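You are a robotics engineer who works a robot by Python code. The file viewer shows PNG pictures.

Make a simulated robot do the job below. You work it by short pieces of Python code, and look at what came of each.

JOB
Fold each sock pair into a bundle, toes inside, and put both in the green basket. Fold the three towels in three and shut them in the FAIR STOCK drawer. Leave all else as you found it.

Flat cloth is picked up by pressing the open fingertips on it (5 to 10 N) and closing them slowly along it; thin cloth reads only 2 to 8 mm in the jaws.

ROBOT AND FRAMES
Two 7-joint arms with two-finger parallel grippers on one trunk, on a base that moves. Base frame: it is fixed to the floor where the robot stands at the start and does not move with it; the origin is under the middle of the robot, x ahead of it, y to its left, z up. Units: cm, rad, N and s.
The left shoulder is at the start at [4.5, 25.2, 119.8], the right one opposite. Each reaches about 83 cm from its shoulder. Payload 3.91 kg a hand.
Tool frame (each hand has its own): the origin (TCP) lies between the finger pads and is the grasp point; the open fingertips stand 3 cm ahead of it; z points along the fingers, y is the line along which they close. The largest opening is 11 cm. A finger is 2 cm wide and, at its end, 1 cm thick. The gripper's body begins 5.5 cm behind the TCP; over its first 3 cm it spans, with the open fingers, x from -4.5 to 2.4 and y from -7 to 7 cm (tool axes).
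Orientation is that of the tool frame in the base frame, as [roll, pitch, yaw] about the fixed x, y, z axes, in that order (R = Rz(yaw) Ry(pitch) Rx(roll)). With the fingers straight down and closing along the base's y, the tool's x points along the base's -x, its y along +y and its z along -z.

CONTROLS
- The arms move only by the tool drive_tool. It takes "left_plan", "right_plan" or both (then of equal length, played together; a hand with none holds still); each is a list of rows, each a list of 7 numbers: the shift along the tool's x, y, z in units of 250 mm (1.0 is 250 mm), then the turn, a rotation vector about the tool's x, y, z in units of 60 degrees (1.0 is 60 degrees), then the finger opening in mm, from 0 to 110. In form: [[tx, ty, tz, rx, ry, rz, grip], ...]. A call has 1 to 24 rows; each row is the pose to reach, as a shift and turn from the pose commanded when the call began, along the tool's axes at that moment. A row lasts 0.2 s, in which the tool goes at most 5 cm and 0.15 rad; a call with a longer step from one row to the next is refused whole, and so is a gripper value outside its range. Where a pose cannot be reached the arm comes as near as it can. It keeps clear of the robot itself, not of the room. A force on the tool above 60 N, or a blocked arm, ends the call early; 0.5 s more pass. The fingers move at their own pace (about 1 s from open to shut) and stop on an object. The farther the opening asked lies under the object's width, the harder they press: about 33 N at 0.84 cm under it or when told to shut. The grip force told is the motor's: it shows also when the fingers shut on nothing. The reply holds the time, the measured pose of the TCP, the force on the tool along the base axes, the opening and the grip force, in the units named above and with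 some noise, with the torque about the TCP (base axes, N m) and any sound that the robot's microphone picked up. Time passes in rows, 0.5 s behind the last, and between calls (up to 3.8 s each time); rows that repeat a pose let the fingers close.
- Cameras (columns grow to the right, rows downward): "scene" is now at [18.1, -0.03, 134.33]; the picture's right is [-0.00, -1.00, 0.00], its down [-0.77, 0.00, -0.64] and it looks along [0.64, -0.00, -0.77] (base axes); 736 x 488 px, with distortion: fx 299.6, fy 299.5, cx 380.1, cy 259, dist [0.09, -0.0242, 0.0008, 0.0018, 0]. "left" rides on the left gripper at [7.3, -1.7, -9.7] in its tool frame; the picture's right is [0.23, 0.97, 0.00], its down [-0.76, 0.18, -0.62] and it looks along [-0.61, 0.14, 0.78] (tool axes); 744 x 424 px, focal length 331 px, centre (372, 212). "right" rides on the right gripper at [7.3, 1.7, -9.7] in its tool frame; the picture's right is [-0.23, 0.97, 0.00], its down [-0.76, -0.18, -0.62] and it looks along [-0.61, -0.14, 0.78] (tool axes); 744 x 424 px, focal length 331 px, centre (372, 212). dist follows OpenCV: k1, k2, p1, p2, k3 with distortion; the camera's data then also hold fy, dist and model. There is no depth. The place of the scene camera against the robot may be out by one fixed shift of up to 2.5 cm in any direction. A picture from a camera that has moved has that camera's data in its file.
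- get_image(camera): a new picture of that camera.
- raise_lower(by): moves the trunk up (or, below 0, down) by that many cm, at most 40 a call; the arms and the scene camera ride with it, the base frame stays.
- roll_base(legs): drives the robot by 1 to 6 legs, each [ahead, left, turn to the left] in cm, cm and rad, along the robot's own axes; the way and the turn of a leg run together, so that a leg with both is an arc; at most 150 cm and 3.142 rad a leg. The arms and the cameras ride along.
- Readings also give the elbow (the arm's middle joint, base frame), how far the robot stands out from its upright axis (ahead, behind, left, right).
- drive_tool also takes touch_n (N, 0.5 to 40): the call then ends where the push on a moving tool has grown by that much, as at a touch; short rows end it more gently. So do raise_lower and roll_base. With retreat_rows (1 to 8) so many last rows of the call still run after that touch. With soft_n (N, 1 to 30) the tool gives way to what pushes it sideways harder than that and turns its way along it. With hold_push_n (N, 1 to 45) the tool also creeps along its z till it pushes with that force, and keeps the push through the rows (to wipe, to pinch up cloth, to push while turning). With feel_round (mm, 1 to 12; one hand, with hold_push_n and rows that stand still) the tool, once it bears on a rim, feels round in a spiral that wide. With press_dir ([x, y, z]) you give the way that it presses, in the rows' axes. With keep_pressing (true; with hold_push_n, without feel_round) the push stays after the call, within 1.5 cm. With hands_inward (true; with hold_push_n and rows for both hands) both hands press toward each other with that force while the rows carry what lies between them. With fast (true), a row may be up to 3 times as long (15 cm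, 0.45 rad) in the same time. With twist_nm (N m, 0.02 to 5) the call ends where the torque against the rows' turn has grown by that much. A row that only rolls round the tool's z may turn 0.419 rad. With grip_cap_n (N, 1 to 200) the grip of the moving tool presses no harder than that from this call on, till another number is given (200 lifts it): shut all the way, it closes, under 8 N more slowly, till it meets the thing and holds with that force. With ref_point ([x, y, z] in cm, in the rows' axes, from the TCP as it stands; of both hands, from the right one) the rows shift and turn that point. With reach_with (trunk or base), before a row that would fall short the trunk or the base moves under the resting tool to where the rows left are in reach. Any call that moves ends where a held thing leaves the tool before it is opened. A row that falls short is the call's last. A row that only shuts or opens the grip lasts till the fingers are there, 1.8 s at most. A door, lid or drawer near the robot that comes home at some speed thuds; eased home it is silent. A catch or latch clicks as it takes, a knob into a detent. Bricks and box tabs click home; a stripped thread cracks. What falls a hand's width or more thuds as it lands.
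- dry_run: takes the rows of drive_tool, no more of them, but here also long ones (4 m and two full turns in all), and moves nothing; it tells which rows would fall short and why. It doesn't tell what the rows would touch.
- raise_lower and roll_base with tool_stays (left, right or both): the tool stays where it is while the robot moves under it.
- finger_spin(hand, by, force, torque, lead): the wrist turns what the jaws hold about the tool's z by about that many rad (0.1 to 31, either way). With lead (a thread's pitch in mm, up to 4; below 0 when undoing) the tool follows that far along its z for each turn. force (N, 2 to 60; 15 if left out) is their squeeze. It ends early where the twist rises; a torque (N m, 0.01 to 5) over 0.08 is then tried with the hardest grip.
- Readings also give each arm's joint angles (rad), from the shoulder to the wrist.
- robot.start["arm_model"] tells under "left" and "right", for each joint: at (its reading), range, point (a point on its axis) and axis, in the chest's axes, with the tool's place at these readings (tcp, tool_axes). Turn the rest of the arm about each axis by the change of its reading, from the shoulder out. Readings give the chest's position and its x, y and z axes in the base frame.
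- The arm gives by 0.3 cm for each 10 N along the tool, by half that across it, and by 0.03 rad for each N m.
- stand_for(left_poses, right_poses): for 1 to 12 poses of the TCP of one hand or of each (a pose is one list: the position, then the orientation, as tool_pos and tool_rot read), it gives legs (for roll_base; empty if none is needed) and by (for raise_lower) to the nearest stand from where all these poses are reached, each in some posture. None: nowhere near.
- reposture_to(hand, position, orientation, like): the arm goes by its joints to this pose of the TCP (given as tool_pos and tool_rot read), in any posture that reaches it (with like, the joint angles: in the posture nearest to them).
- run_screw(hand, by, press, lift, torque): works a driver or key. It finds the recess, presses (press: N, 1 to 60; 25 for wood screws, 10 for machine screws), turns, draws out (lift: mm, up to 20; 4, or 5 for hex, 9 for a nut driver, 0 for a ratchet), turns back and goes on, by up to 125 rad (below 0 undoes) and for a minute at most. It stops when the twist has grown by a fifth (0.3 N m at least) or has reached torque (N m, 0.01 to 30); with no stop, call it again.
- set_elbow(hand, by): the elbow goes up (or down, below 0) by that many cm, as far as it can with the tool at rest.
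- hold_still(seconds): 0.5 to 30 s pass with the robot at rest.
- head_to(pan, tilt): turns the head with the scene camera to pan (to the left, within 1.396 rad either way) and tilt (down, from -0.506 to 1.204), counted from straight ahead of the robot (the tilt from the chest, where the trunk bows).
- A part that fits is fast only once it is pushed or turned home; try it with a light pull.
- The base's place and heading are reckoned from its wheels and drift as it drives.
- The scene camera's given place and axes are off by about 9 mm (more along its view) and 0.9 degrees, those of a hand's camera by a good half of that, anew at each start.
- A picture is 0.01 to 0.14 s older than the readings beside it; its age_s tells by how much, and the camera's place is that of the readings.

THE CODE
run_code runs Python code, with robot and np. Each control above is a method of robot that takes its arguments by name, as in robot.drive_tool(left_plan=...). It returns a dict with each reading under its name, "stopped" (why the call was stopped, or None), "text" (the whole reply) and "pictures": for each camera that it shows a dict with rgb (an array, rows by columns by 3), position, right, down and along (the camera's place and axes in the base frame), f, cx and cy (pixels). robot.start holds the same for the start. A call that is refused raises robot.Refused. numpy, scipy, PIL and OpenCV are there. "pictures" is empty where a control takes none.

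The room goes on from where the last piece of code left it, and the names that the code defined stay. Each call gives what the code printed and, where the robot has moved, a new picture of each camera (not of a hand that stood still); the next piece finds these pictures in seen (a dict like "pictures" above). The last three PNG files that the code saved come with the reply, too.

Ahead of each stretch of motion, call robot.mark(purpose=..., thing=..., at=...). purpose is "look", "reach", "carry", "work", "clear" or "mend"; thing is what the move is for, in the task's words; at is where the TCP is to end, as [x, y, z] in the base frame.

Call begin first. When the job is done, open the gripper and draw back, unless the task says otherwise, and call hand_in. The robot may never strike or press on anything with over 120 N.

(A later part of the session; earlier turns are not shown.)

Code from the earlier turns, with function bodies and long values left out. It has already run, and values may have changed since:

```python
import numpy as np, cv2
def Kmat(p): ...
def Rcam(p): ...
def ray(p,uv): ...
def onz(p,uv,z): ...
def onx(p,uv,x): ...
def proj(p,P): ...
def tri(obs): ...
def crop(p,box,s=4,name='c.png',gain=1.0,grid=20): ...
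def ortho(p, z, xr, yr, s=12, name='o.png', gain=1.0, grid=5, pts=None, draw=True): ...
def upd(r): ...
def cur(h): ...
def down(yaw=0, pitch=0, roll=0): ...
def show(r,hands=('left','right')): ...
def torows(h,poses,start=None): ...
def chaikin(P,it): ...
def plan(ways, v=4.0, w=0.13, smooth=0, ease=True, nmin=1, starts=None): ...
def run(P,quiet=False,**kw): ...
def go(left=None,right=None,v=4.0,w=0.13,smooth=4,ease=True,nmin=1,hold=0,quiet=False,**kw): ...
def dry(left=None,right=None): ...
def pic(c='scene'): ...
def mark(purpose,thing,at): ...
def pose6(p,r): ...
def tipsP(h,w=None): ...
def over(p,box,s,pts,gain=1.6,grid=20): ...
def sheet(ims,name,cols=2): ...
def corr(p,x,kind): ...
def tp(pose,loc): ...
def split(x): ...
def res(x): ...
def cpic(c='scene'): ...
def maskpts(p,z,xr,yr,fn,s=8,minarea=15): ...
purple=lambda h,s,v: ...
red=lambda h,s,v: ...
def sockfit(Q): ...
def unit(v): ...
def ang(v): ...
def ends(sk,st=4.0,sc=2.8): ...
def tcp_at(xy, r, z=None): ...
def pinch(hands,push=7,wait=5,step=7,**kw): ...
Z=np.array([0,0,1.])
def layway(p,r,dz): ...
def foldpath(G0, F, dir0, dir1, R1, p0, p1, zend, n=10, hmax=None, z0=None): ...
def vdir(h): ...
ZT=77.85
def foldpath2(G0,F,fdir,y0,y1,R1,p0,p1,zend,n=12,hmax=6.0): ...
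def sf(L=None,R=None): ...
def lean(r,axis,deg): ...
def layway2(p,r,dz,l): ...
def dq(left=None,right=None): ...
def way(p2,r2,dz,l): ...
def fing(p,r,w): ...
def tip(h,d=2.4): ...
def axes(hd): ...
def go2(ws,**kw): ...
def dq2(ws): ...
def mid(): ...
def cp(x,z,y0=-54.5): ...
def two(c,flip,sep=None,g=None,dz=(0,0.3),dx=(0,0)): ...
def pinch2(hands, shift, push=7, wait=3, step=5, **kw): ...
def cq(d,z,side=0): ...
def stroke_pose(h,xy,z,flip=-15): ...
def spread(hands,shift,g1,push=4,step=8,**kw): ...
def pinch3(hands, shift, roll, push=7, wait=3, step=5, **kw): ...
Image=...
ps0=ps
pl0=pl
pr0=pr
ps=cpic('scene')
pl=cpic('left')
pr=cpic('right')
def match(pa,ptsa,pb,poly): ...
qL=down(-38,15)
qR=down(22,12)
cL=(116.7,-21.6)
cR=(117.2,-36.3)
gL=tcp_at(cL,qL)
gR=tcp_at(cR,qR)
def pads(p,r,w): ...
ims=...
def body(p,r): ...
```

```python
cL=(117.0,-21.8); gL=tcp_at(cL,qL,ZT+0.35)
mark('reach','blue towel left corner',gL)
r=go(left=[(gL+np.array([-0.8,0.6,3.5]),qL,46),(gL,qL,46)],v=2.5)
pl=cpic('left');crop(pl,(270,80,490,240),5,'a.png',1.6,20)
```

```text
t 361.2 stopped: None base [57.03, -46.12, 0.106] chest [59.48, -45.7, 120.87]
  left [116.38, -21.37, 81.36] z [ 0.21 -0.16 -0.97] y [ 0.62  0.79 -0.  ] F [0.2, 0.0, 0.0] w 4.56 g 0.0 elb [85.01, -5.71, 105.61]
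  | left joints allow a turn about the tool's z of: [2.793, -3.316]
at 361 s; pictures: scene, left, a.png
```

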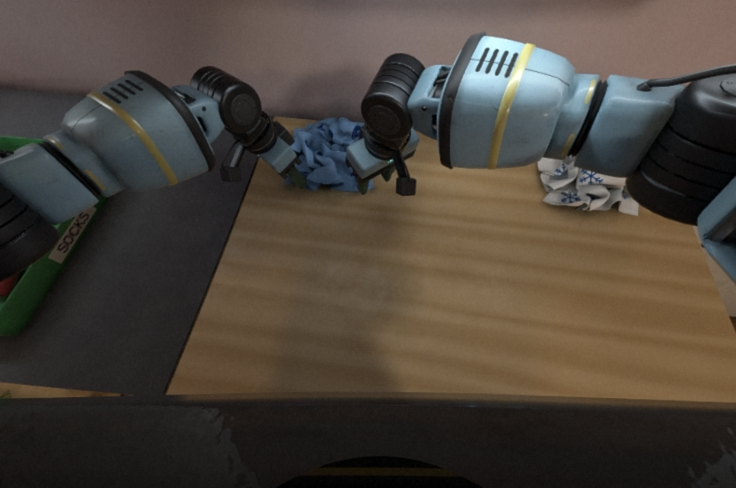

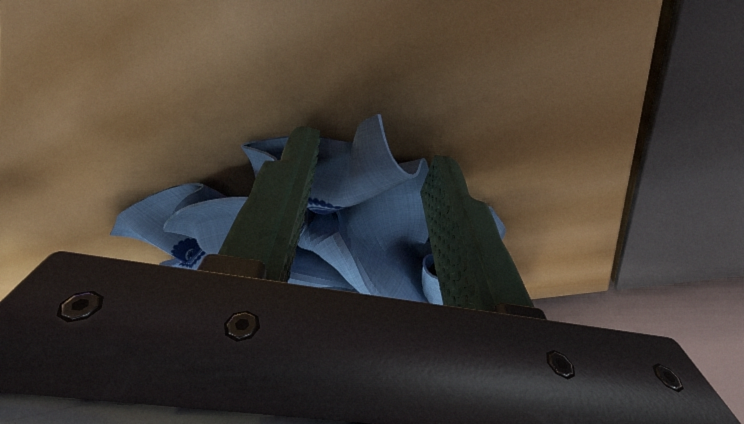

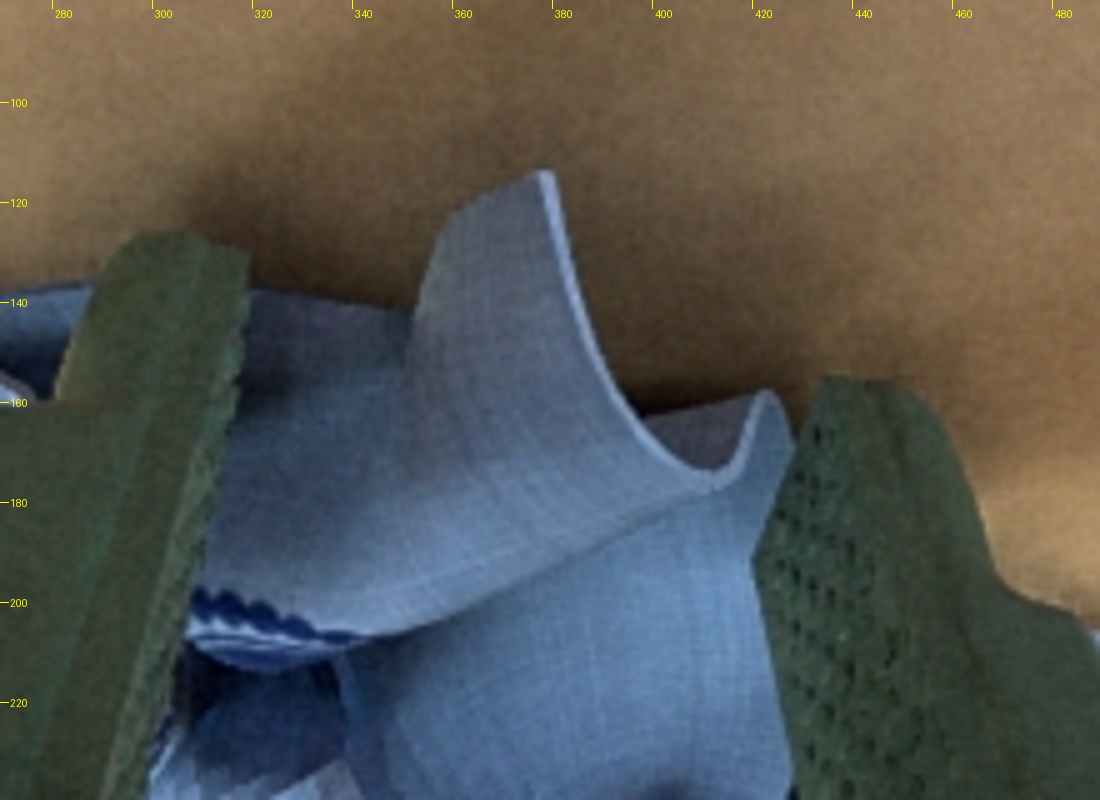

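```python
g2=tcp_at((116.5,-21.3),qL,ZT+0.8)
mark('work','blue towel left corner',g2)
r=run({'left':[(g2,qL,38.),(g2,qL,28.),(g2,qL,18.),(g2,qL,0.),(g2,qL,0.)]})
pl=cpic('left');pr=cpic('right')
sheet([crop(pl,(270,80,490,240),4,'t.bmp',1.8,20),crop(pr,(440,150,660,310),4,'t.bmp',1.8,20)],'a.png',2)
```

```text
t 363.2 stopped: None base [57.03, -46.12, 0.106] chest [59.47, -45.69, 120.87]
  left [115.88, -20.8, 81.79] z [ 0.21 -0.16 -0.97] y [0.61 0.79 0.  ] F [0.2, -0.3, 0.0] w 0.25 g 26.5 elb [84.48, -4.8, 105.79]
  | left joints allow a turn about the tool's z of: [2.793, -3.84]
at 363 s; pictures: scene, left, a.png
```

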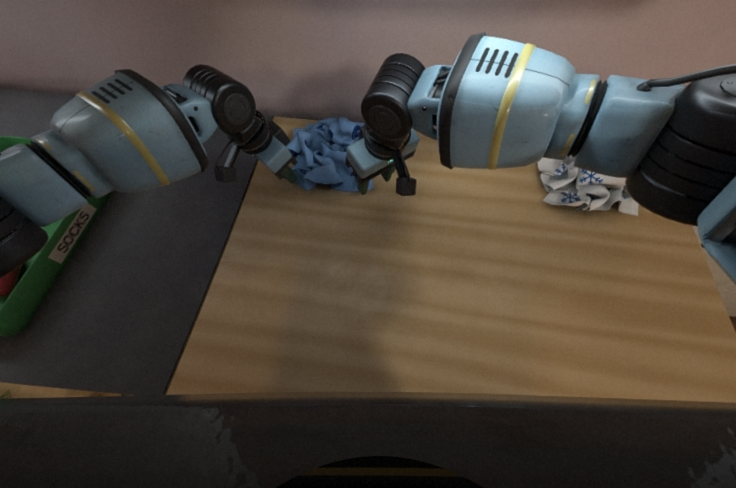

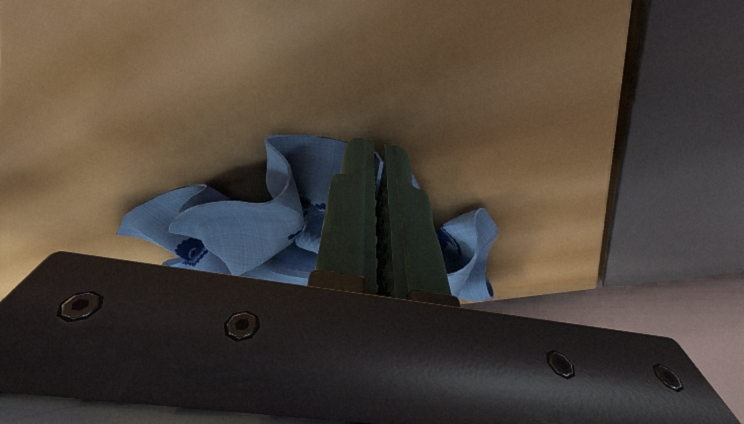

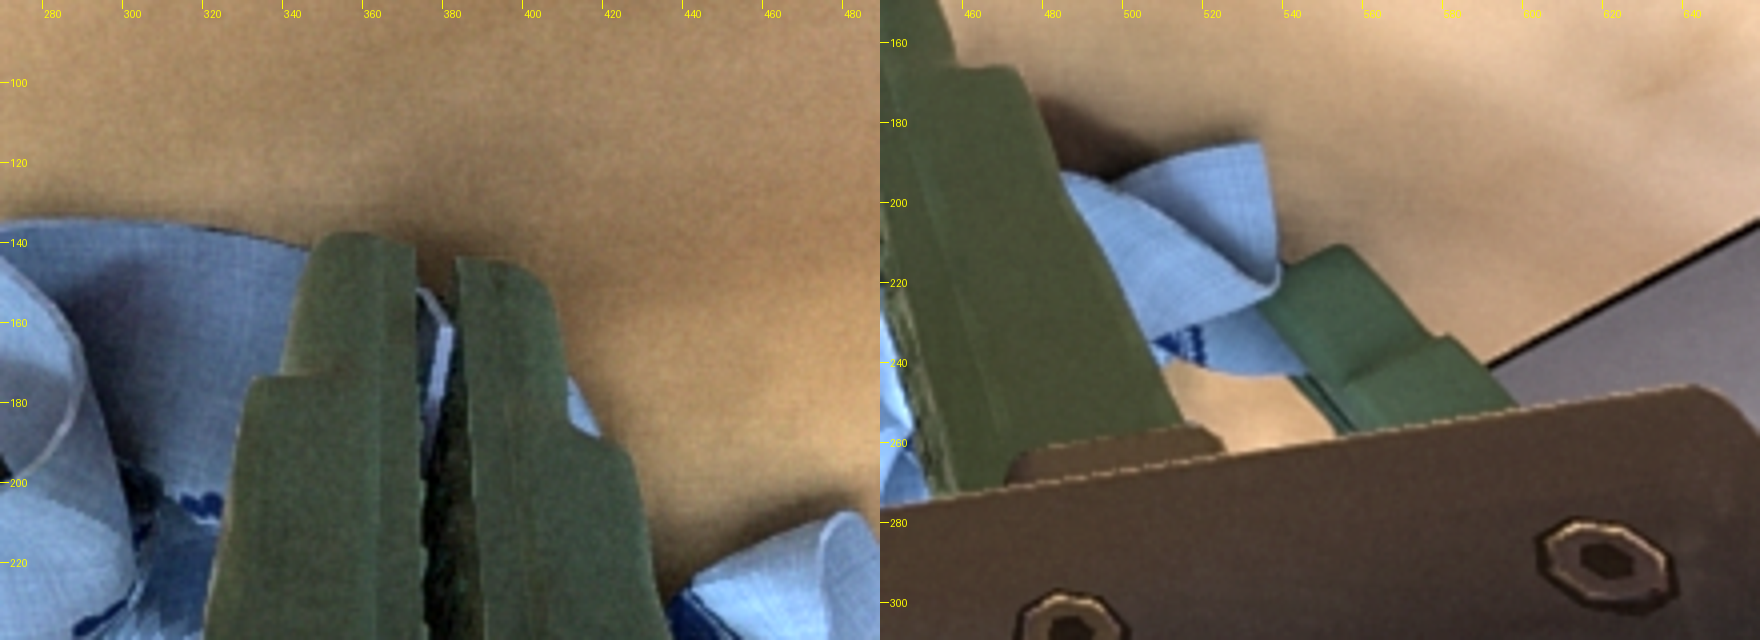

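```python
L=cur('left')
qR=down(35,12)
pL=L[0]+np.array([-1.5,7.5,2.0]); pR=np.array([114.8,-38.3,85.0])
print(dq([(pL,qL)],[(pR,qR)]))
mark('work','blue towel',pL)
r=go(left=[(pL,qL,0)],right=[(pR,qR,44)],v=2.0)
pl=cpic('left');pr=cpic('right');ps=cpic('scene')
sheet([crop(pl,(100,90,440,280),3,'t.bmp',1.8,20),crop(pr,(280,90,620,280),3,'t.bmp',1.6,20)],'a.png',1)
```

```text
OK
t 364.7 stopped: None base [57.03, -46.12, 0.106] chest [59.49, -45.71, 120.86]
  left [114.4, -13.33, 83.9] z [ 0.21 -0.16 -0.97] y [ 0.62  0.79 -0.  ] F [0.1, -0.3, -0.1] w 0.25 g 26.5 elb [81.81, -0.01, 107.31]
  right [114.82, -38.29, 84.98] z [ 0.17  0.13 -0.98] y [-0.58  0.82  0.01] F [0.1, 0.5, 0.5] w 4.56 g 0.1 elb [95.59, -66.09, 110.39]
  | left joints allow a turn about the tool's z of: [2.793, -3.316] | right joints allow a turn about the tool's z of: [2.618, -3.491]
at 365 s; pictures: scene, right, left, a.png
```

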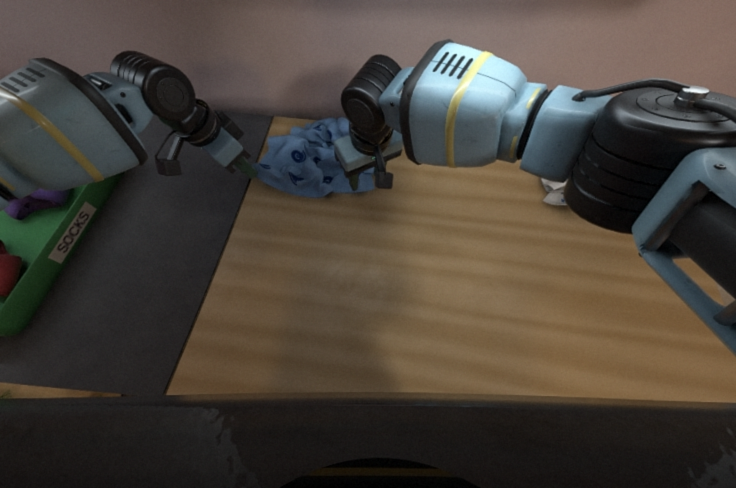

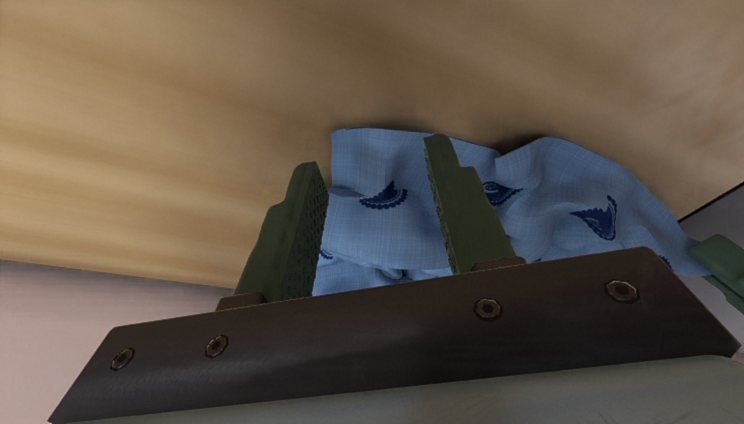

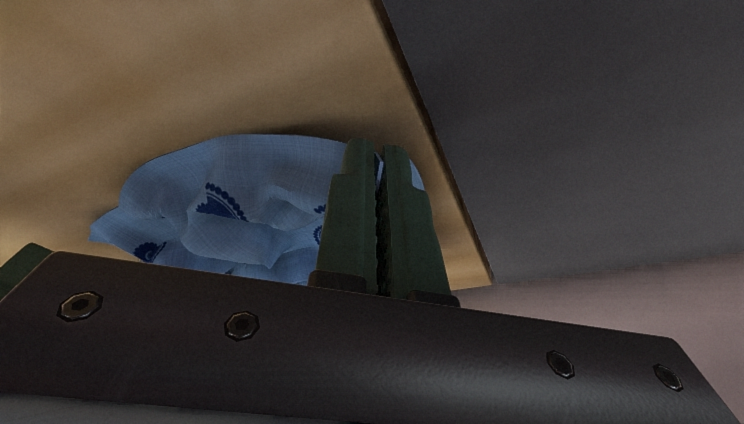

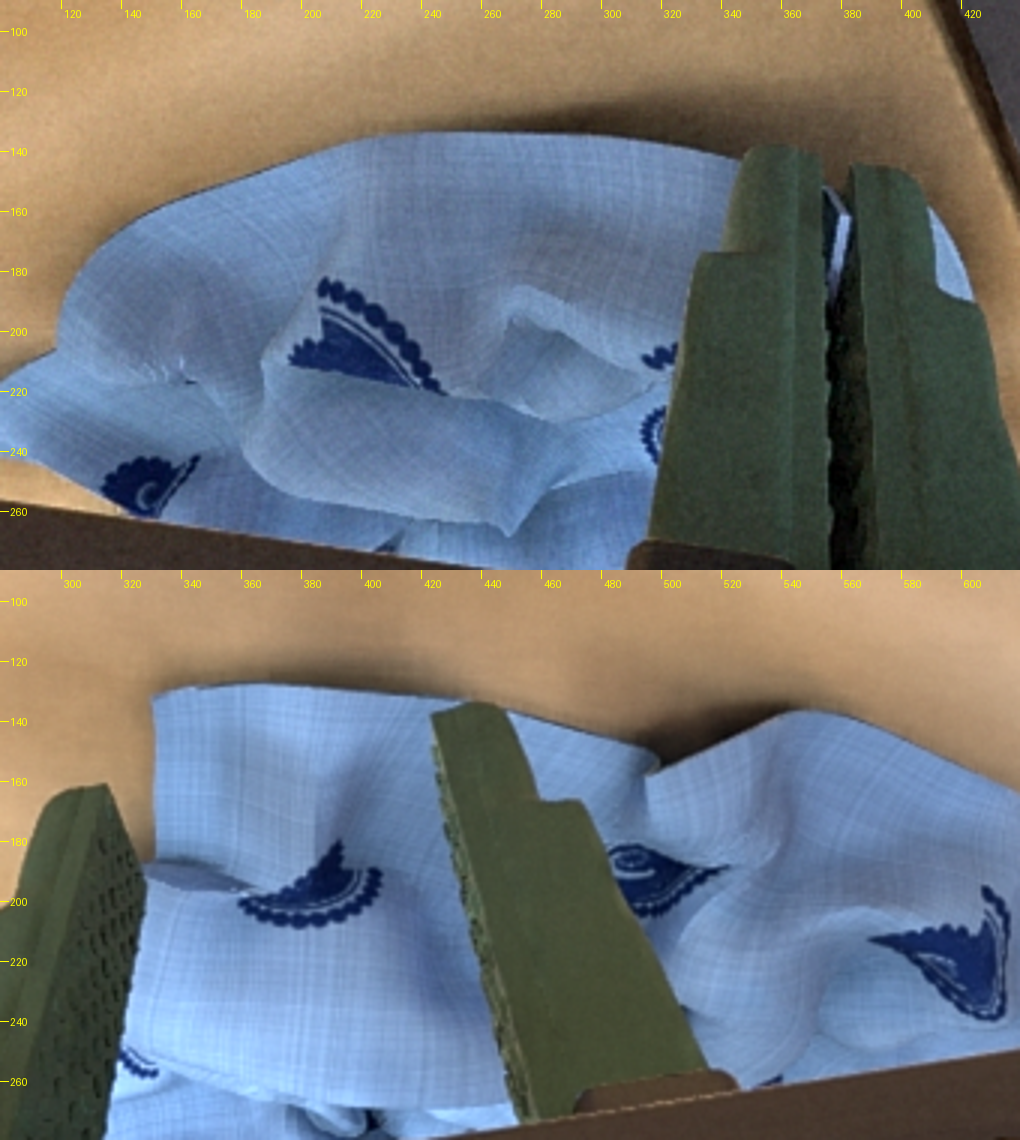

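```python
print(onz(pr,[(330.5,132),(370,127),(420,131),(470,143),(331,160),(331,186),(365,197)],78.3).round(1))
print(tri([(pr,(330.5,132)),(pl,(90,238))]))
qR=down(25,10); cR=(117.5,-36.0); gR=tcp_at(cR,qR)
over(pr,(290,100,490,240),6,proj(pr,np.array(pads(gR,qR,4.4)))).save('a.png')
```

```text
[[116.8 -39.5  78.3]
 [115.8 -37.7  78.3]
 [115.1 -35.   78.3]
 [114.9 -32.   78.3]
 [118.7 -38.9  78.3]
 [120.7 -38.3  78.3]
 [121.  -35.9  78.3]]
(array([116.72, -39.49,  78.21]), [0.14199518007421832, 0.14199518007426318])
at 365 s; pictures: a.png
```

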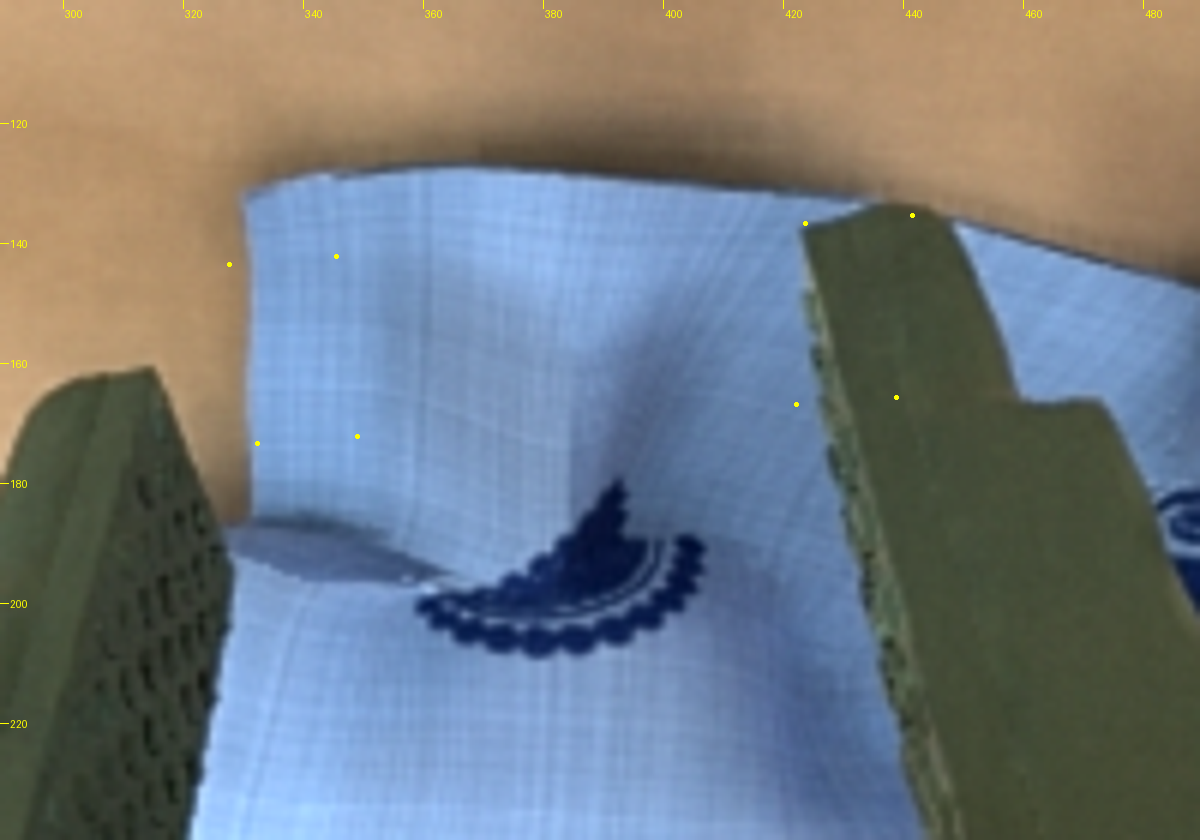

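```python
cR=(117.35,-36.05); gR=tcp_at(cR,qR,ZT+0.75)
mark('reach','blue towel right corner',gR)
r=go(right=[(gR+np.array([-0.4,-0.2,1.8]),qR,44),(gR,qR,44)],v=2.0,quiet=True)
mark('work','blue towel right corner',gR)
r=pinch(['right'],push=8,wait=3,step=6)
pr=cpic('right');crop(pr,(280,90,500,250),4,'a.png',1.6,20)
```

```text
t 368.8 stopped: None base [57.03, -46.12, 0.106] chest [59.43, -45.69, 120.85]
  right [116.96, -36.15, 81.58] z [ 0.16  0.07 -0.98] y [-0.42  0.91 -0.01] F [0.7, 0.9, 7.9] w 0.25 g 33.1 elb [93.01, -58.39, 108.99]
  | right joints allow a turn about the tool's z of: [2.618, -3.491]
at 369 s; pictures: scene, right, a.png
```

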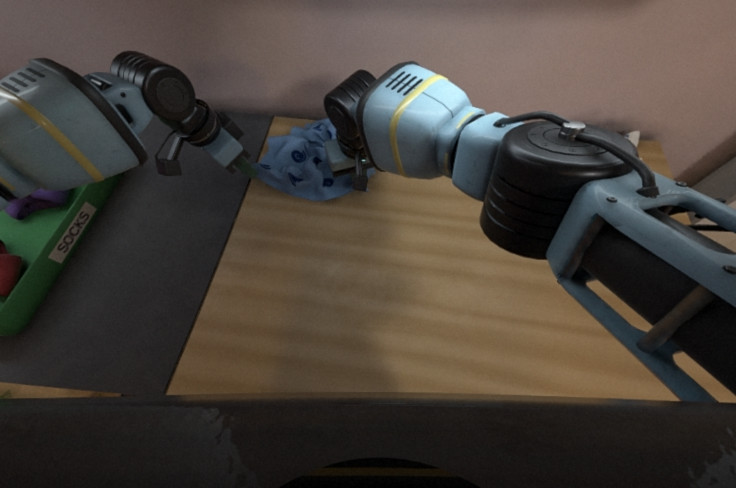

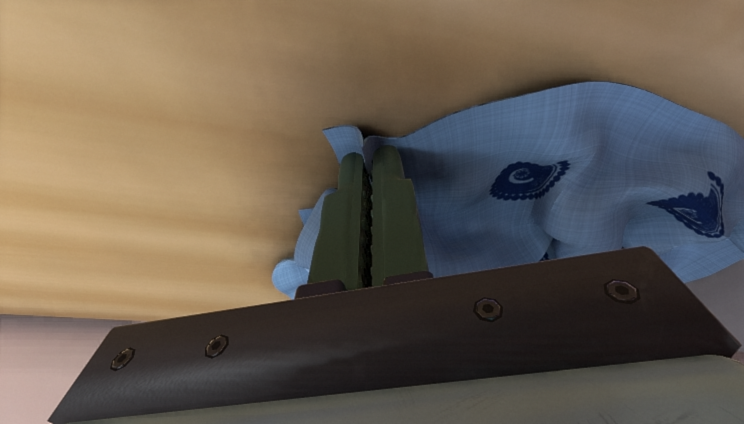

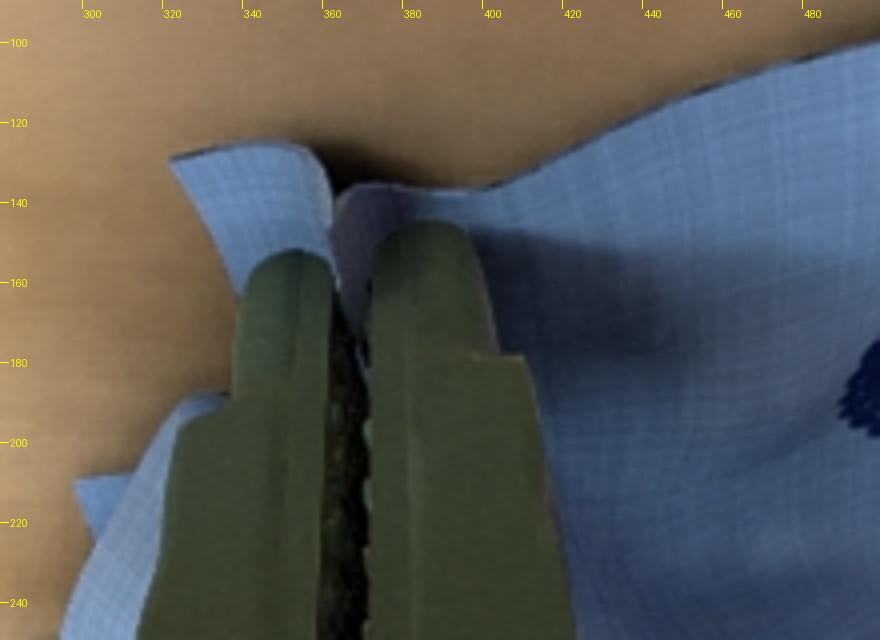

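```python
fw,lf=axes(6.0)
Q0={'left':down(-33+6,12),'right':down(12+6,10)}; SEP=24.0
print(tip('left'),tip('right'))
ws=[two([114,-26,85],0,23.5,0),two([106,-33,92],3,24,0),two([96,-42,103],15,24.5,0)]
print(dq2(ws))
mark('carry','blue towel',[96,-42,105])
r=go2(ws,v=3.5)
```

```text
[114.86 -13.7   81.59] [117.35 -35.99  79.22]
OK
t 371.7 stopped: None base [57.03, -46.12, 0.106] chest [59.49, -45.68, 120.87]
  left [94.96, -29.52, 105.41] z [-0.08 -0.12 -0.99] y [ 0.44  0.89 -0.14] F [0.0, -0.2, -0.1] w 0.25 g 26.3 elb [84.79, 0.01, 115.7]
  right [97.58, -54.4, 105.32] z [-0.1   0.03 -0.99] y [-0.31  0.95  0.06] F [0.1, 0.3, 0.1] w 0.25 g 32.7 elb [94.09, -84.91, 119.0]
  | left joints allow a turn about the tool's z of: [3.84, -2.094] | right joints allow a turn about the tool's z of: [1.745, -4.189]
at 372 s; pictures: scene, right, left
```

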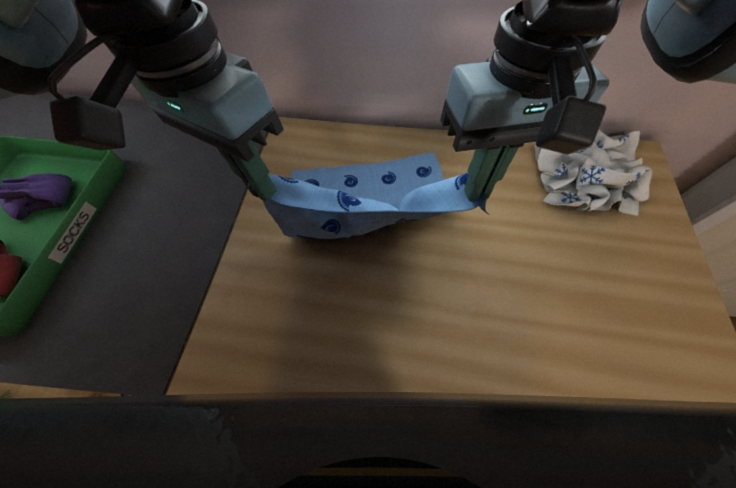

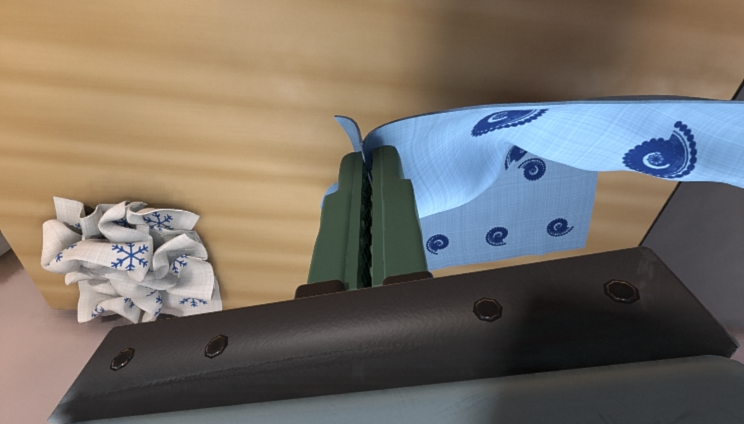

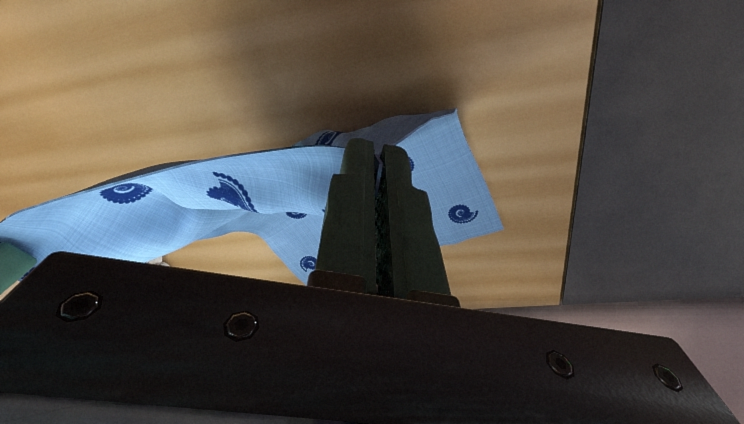

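```python
pl=cpic('left');pr=cpic('right');ps=cpic('scene')
ortho(ps,ZT+0.1,(85,135),(-62,-8),16,'a.png',1.4,5)
print('far left',onz(pl,[(503,230),(457,109)],ZT+.1).round(1),'right cam',onz(pr,[(585,246),(599,175)],ZT+.1).round(1),onz(ps,[(436,153),(444,180),(293,170)],ZT+.1).round(1))
print('table left edge',onz(ps,[(272,117),(168,393)],ZT).round(1),'back',onz(ps,[(300,119),(650,139)],ZT).round(1))
```

```text
far left [[119.3 -20.6  77.9]
 [101.7 -25.3  77.9]] right cam [[119.6 -19.7  77.9]
 [108.  -23.   77.9]] [[128.3 -52.7  77.9]
 [120.6 -54.8  77.9]
 [119.6 -20.8  77.9]]
table left edge [[135.4 -11.9  77.8]
 [ 72.9 -12.5  77.8]] back [[ 135.7  -18.8   77.8]
 [ 136.5 -100.2   77.8]]
at 372 s; pictures: a.png
```

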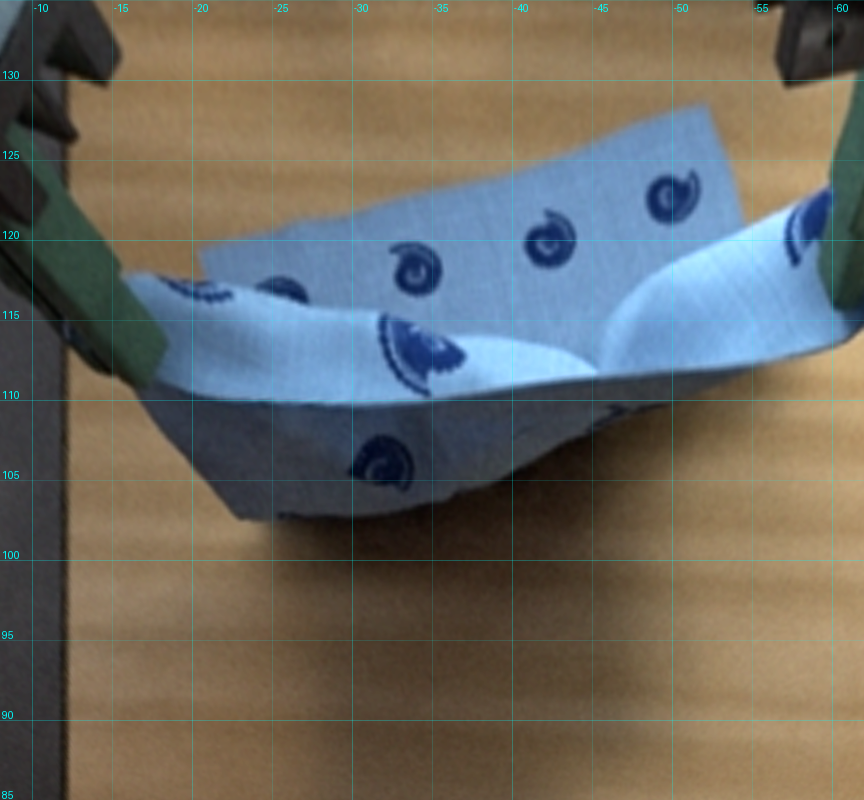

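```python
fw,lf=axes(11.0)
Q0={'left':down(-33+11,12),'right':down(12+11,10)}; SEP=25.0
ws=[two([88,-43,98],28,25,0),two([81,-44.3,92],38,25,0),two([76.5,-45.2,88.5],42,25,0)]
print(dq2(ws))
for fl in (45,55,65):
    print(fl,dq2([two([88,-43,98],28,25,0),two([101,-40.5,80.5],fl,25,0)]))
```

```text
OK
45 OK
55 OK
65 right: row 2 (row 2: joint 6 at its end (1 is at the shoulder); short by 1.6 cm and 0.052 rad; the last pose is in reach with the trunk moved by -15.0 cm
at 372 s; pictures: scene
```

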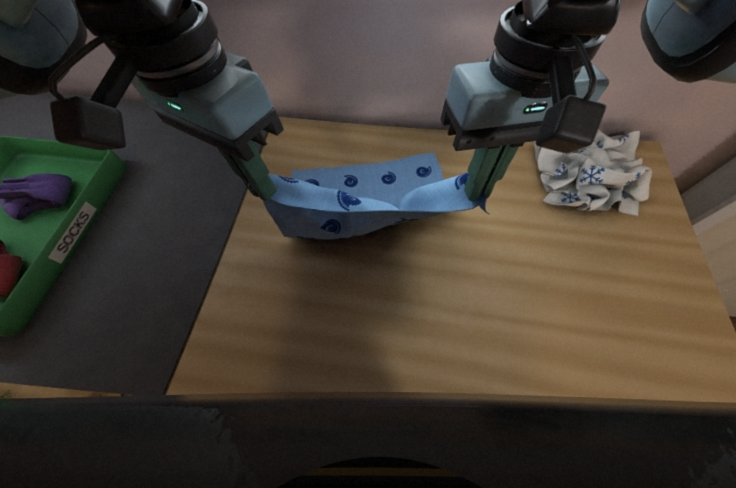

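```python
mark('work','blue towel',[76.5,-45.2,90])
r=go2(ws,v=2.5)
pl=cpic('left');pr=cpic('right');ps=cpic('scene')
ortho(ps,ZT+0.1,(70,135),(-75,-8),14,'a.png',1.4,5)
```

```text
t 374.9 stopped: None base [57.03, -46.12, 0.106] chest [59.48, -45.69, 120.88]
  left [75.26, -32.53, 90.55] z [-0.49 -0.21 -0.84] y [ 0.24  0.9  -0.37] F [0.2, 0.0, 0.0] w 0.25 g 26.0 elb [78.51, 1.7, 104.7]
  right [80.2, -57.31, 90.83] z [-0.53 -0.07 -0.85] y [-0.34  0.93  0.14] F [0.2, -0.1, -0.2] w 0.25 g 32.9 elb [90.72, -86.8, 108.59]
  | left joints allow a turn about the tool's z of: [4.014, -1.745] | right joints allow a turn about the tool's z of: [1.745, -4.189]
at 375 s; pictures: scene, right, left, a.png
```

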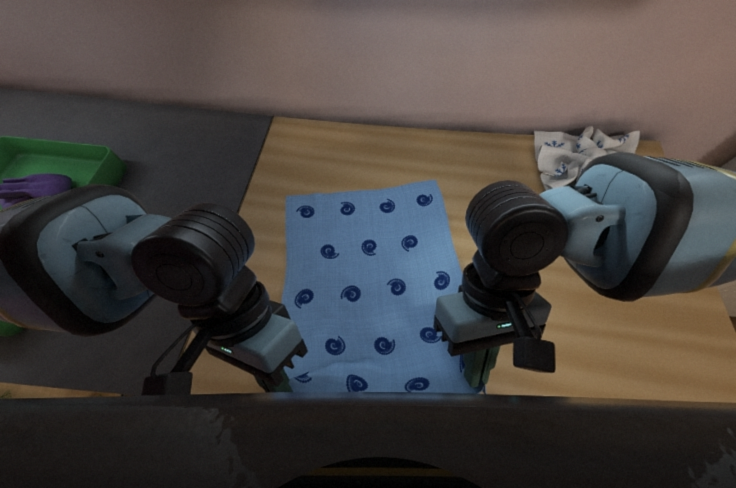

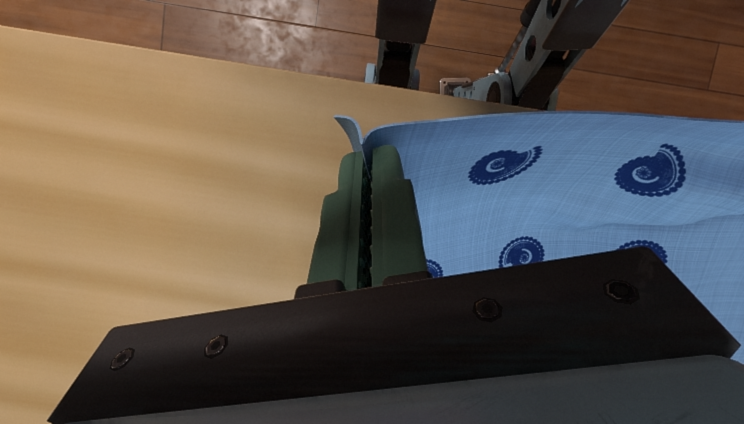

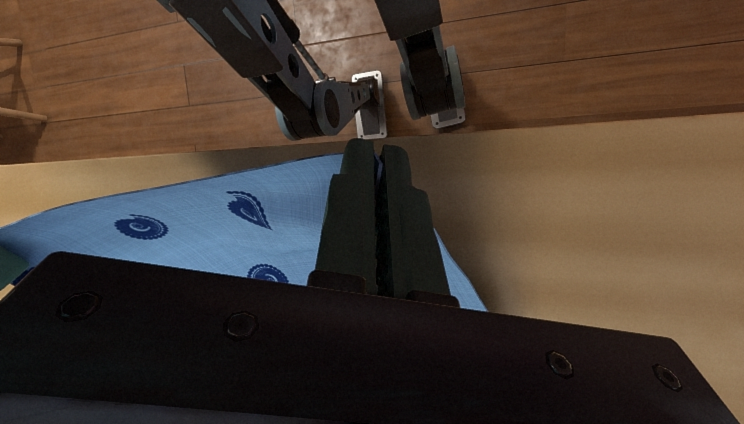

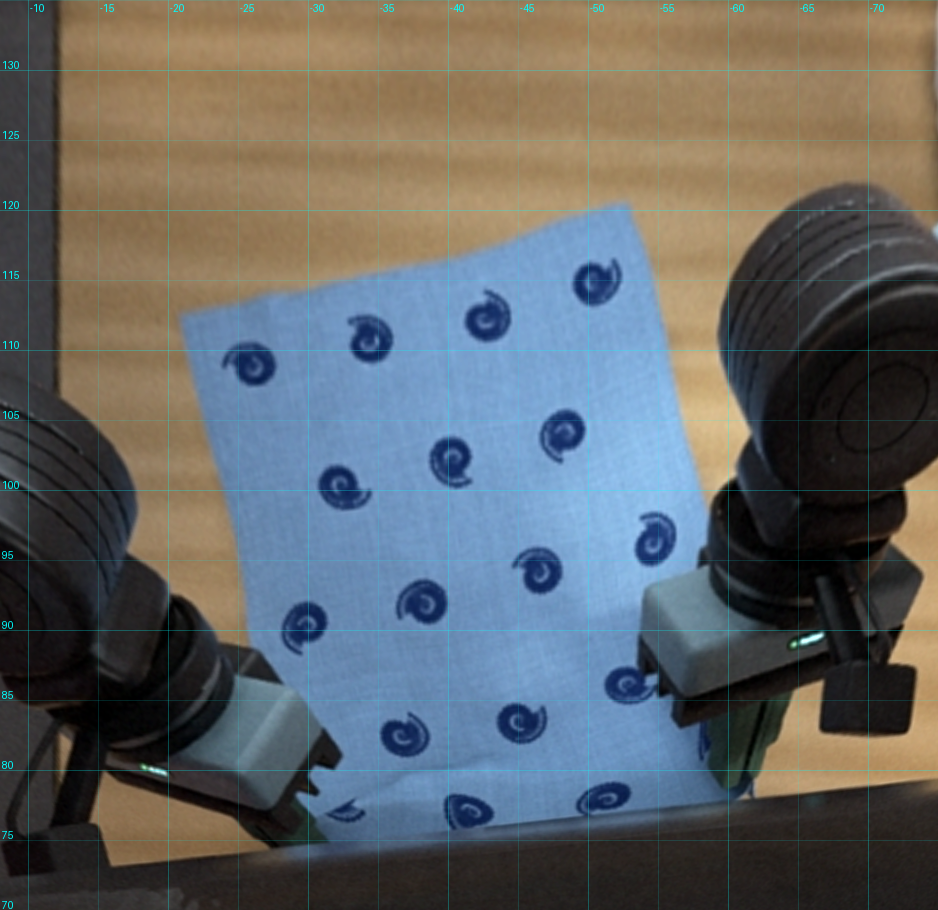

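```python
F=np.array([116.55,-37.0,ZT]); fw,lf=axes(13.9)
Q0={'left':down(-25+13.9,12),'right':down(8+13.9,10)}
def at(s,h,l=1.6): return F-fw*s+lf*l+Z*h
for fl in (50,55,60,65):
    w=two(at(20,2.2),fl,25,0)
    print(fl,dq2([two(at(32,13),48,25,0),w]),[round(body(x[0],x[1])[:,2].min()-ZT,1) for x in w],[round(np.array(fing(x[0],x[1],4))[:,2].min()-ZT,1) for x in w])
```

```text
50 OK [np.float64(3.6), np.float64(4.9)] [np.float64(0.5), np.float64(1.2)]
55 OK [np.float64(2.7), np.float64(4.1)] [np.float64(0.5), np.float64(1.1)]
60 OK [np.float64(1.8), np.float64(3.3)] [np.float64(0.4), np.float64(1.1)]
65 OK [np.float64(0.9), np.float64(2.5)] [np.float64(0.4), np.float64(1.1)]
at 375 s; pictures: scene
```

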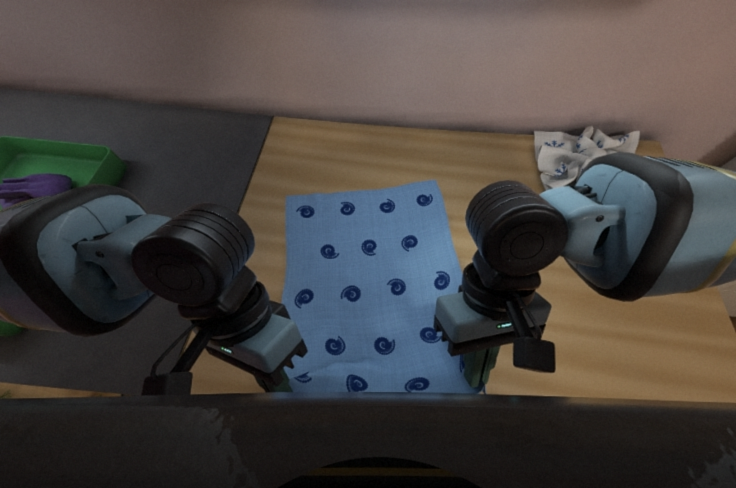

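```python
ws=[two(at(36.5,12.8),46,25,0),two(at(31,13),50,25,0),two(at(26,10.3),55,25,0),two(at(22.7,6),58,25,0),two(at(21.2,3.0),60,25,0)]
print(dq2(ws))
mark('work','blue towel first fold',at(21.2,4))
r=go2(ws,v=2.2)
pl=cpic('left');pr=cpic('right');ps=cpic('scene')
ortho(ps,ZT+0.5,(72,128),(-72,-12),16,'a.png',1.4,5)
```

```text
OK
t 378.3 stopped: None base [57.03, -46.12, 0.106] chest [59.48, -45.71, 120.84]
  left [94.31, -27.7, 82.37] z [-0.71 -0.26 -0.65] y [-0.01  0.93 -0.36] F [0.2, 0.0, 0.0] w 0.25 g 26.2 elb [83.51, -5.6, 103.3]
  right [100.45, -52.33, 82.61] z [-0.75 -0.16 -0.64] y [-0.31  0.94  0.12] F [0.3, -0.5, -0.2] w 0.25 g 33.1 elb [94.5, -69.41, 106.62]
  | left joints allow a turn about the tool's z of: [3.491, -2.443] | right joints allow a turn about the tool's z of: [2.618, -3.491]
at 378 s; pictures: scene, right, left, a.png
```

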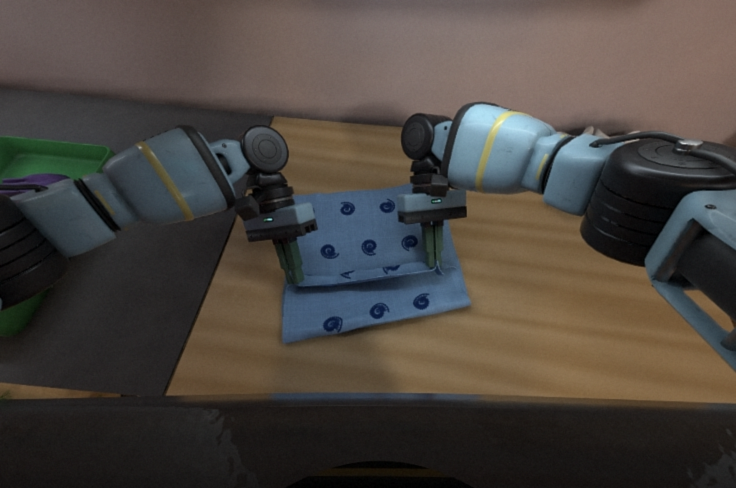

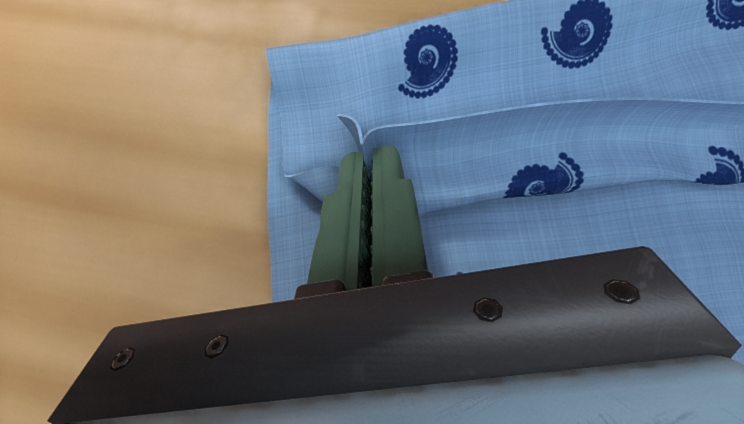

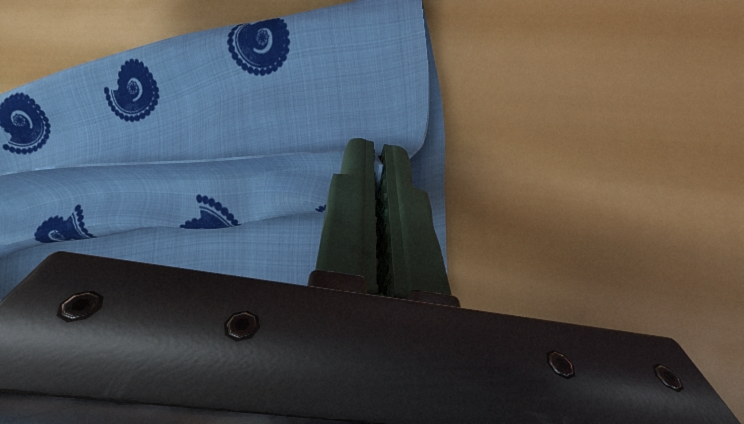

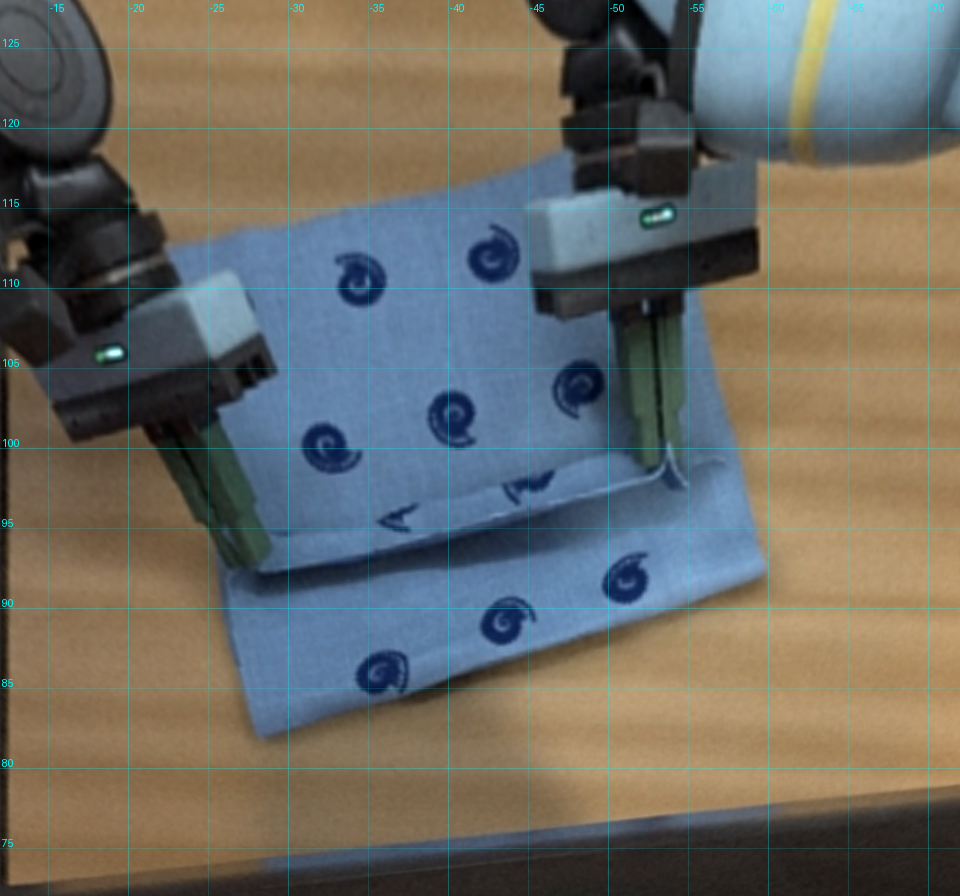

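```python
def two2(sL,hL,sR,hR,fl,sep=25.0,g=0):
    d=sR-sL; sp=np.sqrt(max(sep**2-d**2-(hR-hL)**2,1))
    return two(at((sL+sR)/2,0,1.6+(sep-sp)/2),fl,sp,g,dz=(hL,hR+0.3),dx=(d/2,-d/2))
ws=[two2(23.5,7,24.5,7,57),two2(28,10.8,30,10.3,52),two2(33,11.8,36,10.3,48)]
ws2=[two2(28.5,11,31.5,9.5,52),two2(24.3,7.5,27.5,6.5,57),two2(22,3.2,25.3,3.0,60)]
print(dq2(ws+ws2))
mark('mend','blue towel first fold',at(34,12))
r=go2(ws,v=2.5,quiet=True)
ps=cpic('scene'); i1=ortho(ps,ZT+0.5,(72,128),(-72,-12),12,'t.bmp',1.4,5)
mark('work','blue towel first fold',at(23.5,4))
r=go2(ws2,v=2.2)
pl=cpic('left');pr=cpic('right');ps=cpic('scene')
i2=ortho(ps,ZT+0.5,(72,128),(-72,-12),16,'a.png',1.4,5)
Image.open('t.bmp').save('b.png')
```

```text
OK
t 382.8 stopped: None base [57.03, -46.12, 0.106] chest [59.49, -45.7, 120.83]
  left [93.43, -27.89, 82.68] z [-0.71 -0.26 -0.66] y [-0.01  0.93 -0.36] F [0.0, -0.3, 0.1] w 0.25 g 26.3 elb [83.19, -4.89, 103.51]
  right [96.34, -53.15, 82.64] z [-0.75 -0.16 -0.64] y [-0.3   0.95  0.12] F [0.6, -0.1, -0.6] w 0.25 g 32.8 elb [94.11, -73.61, 106.1]
  | left joints allow a turn about the tool's z of: [3.491, -2.443] | right joints allow a turn about the tool's z of: [2.443, -3.665]
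at 383 s; pictures: scene, right, left, a.png, b.png
```

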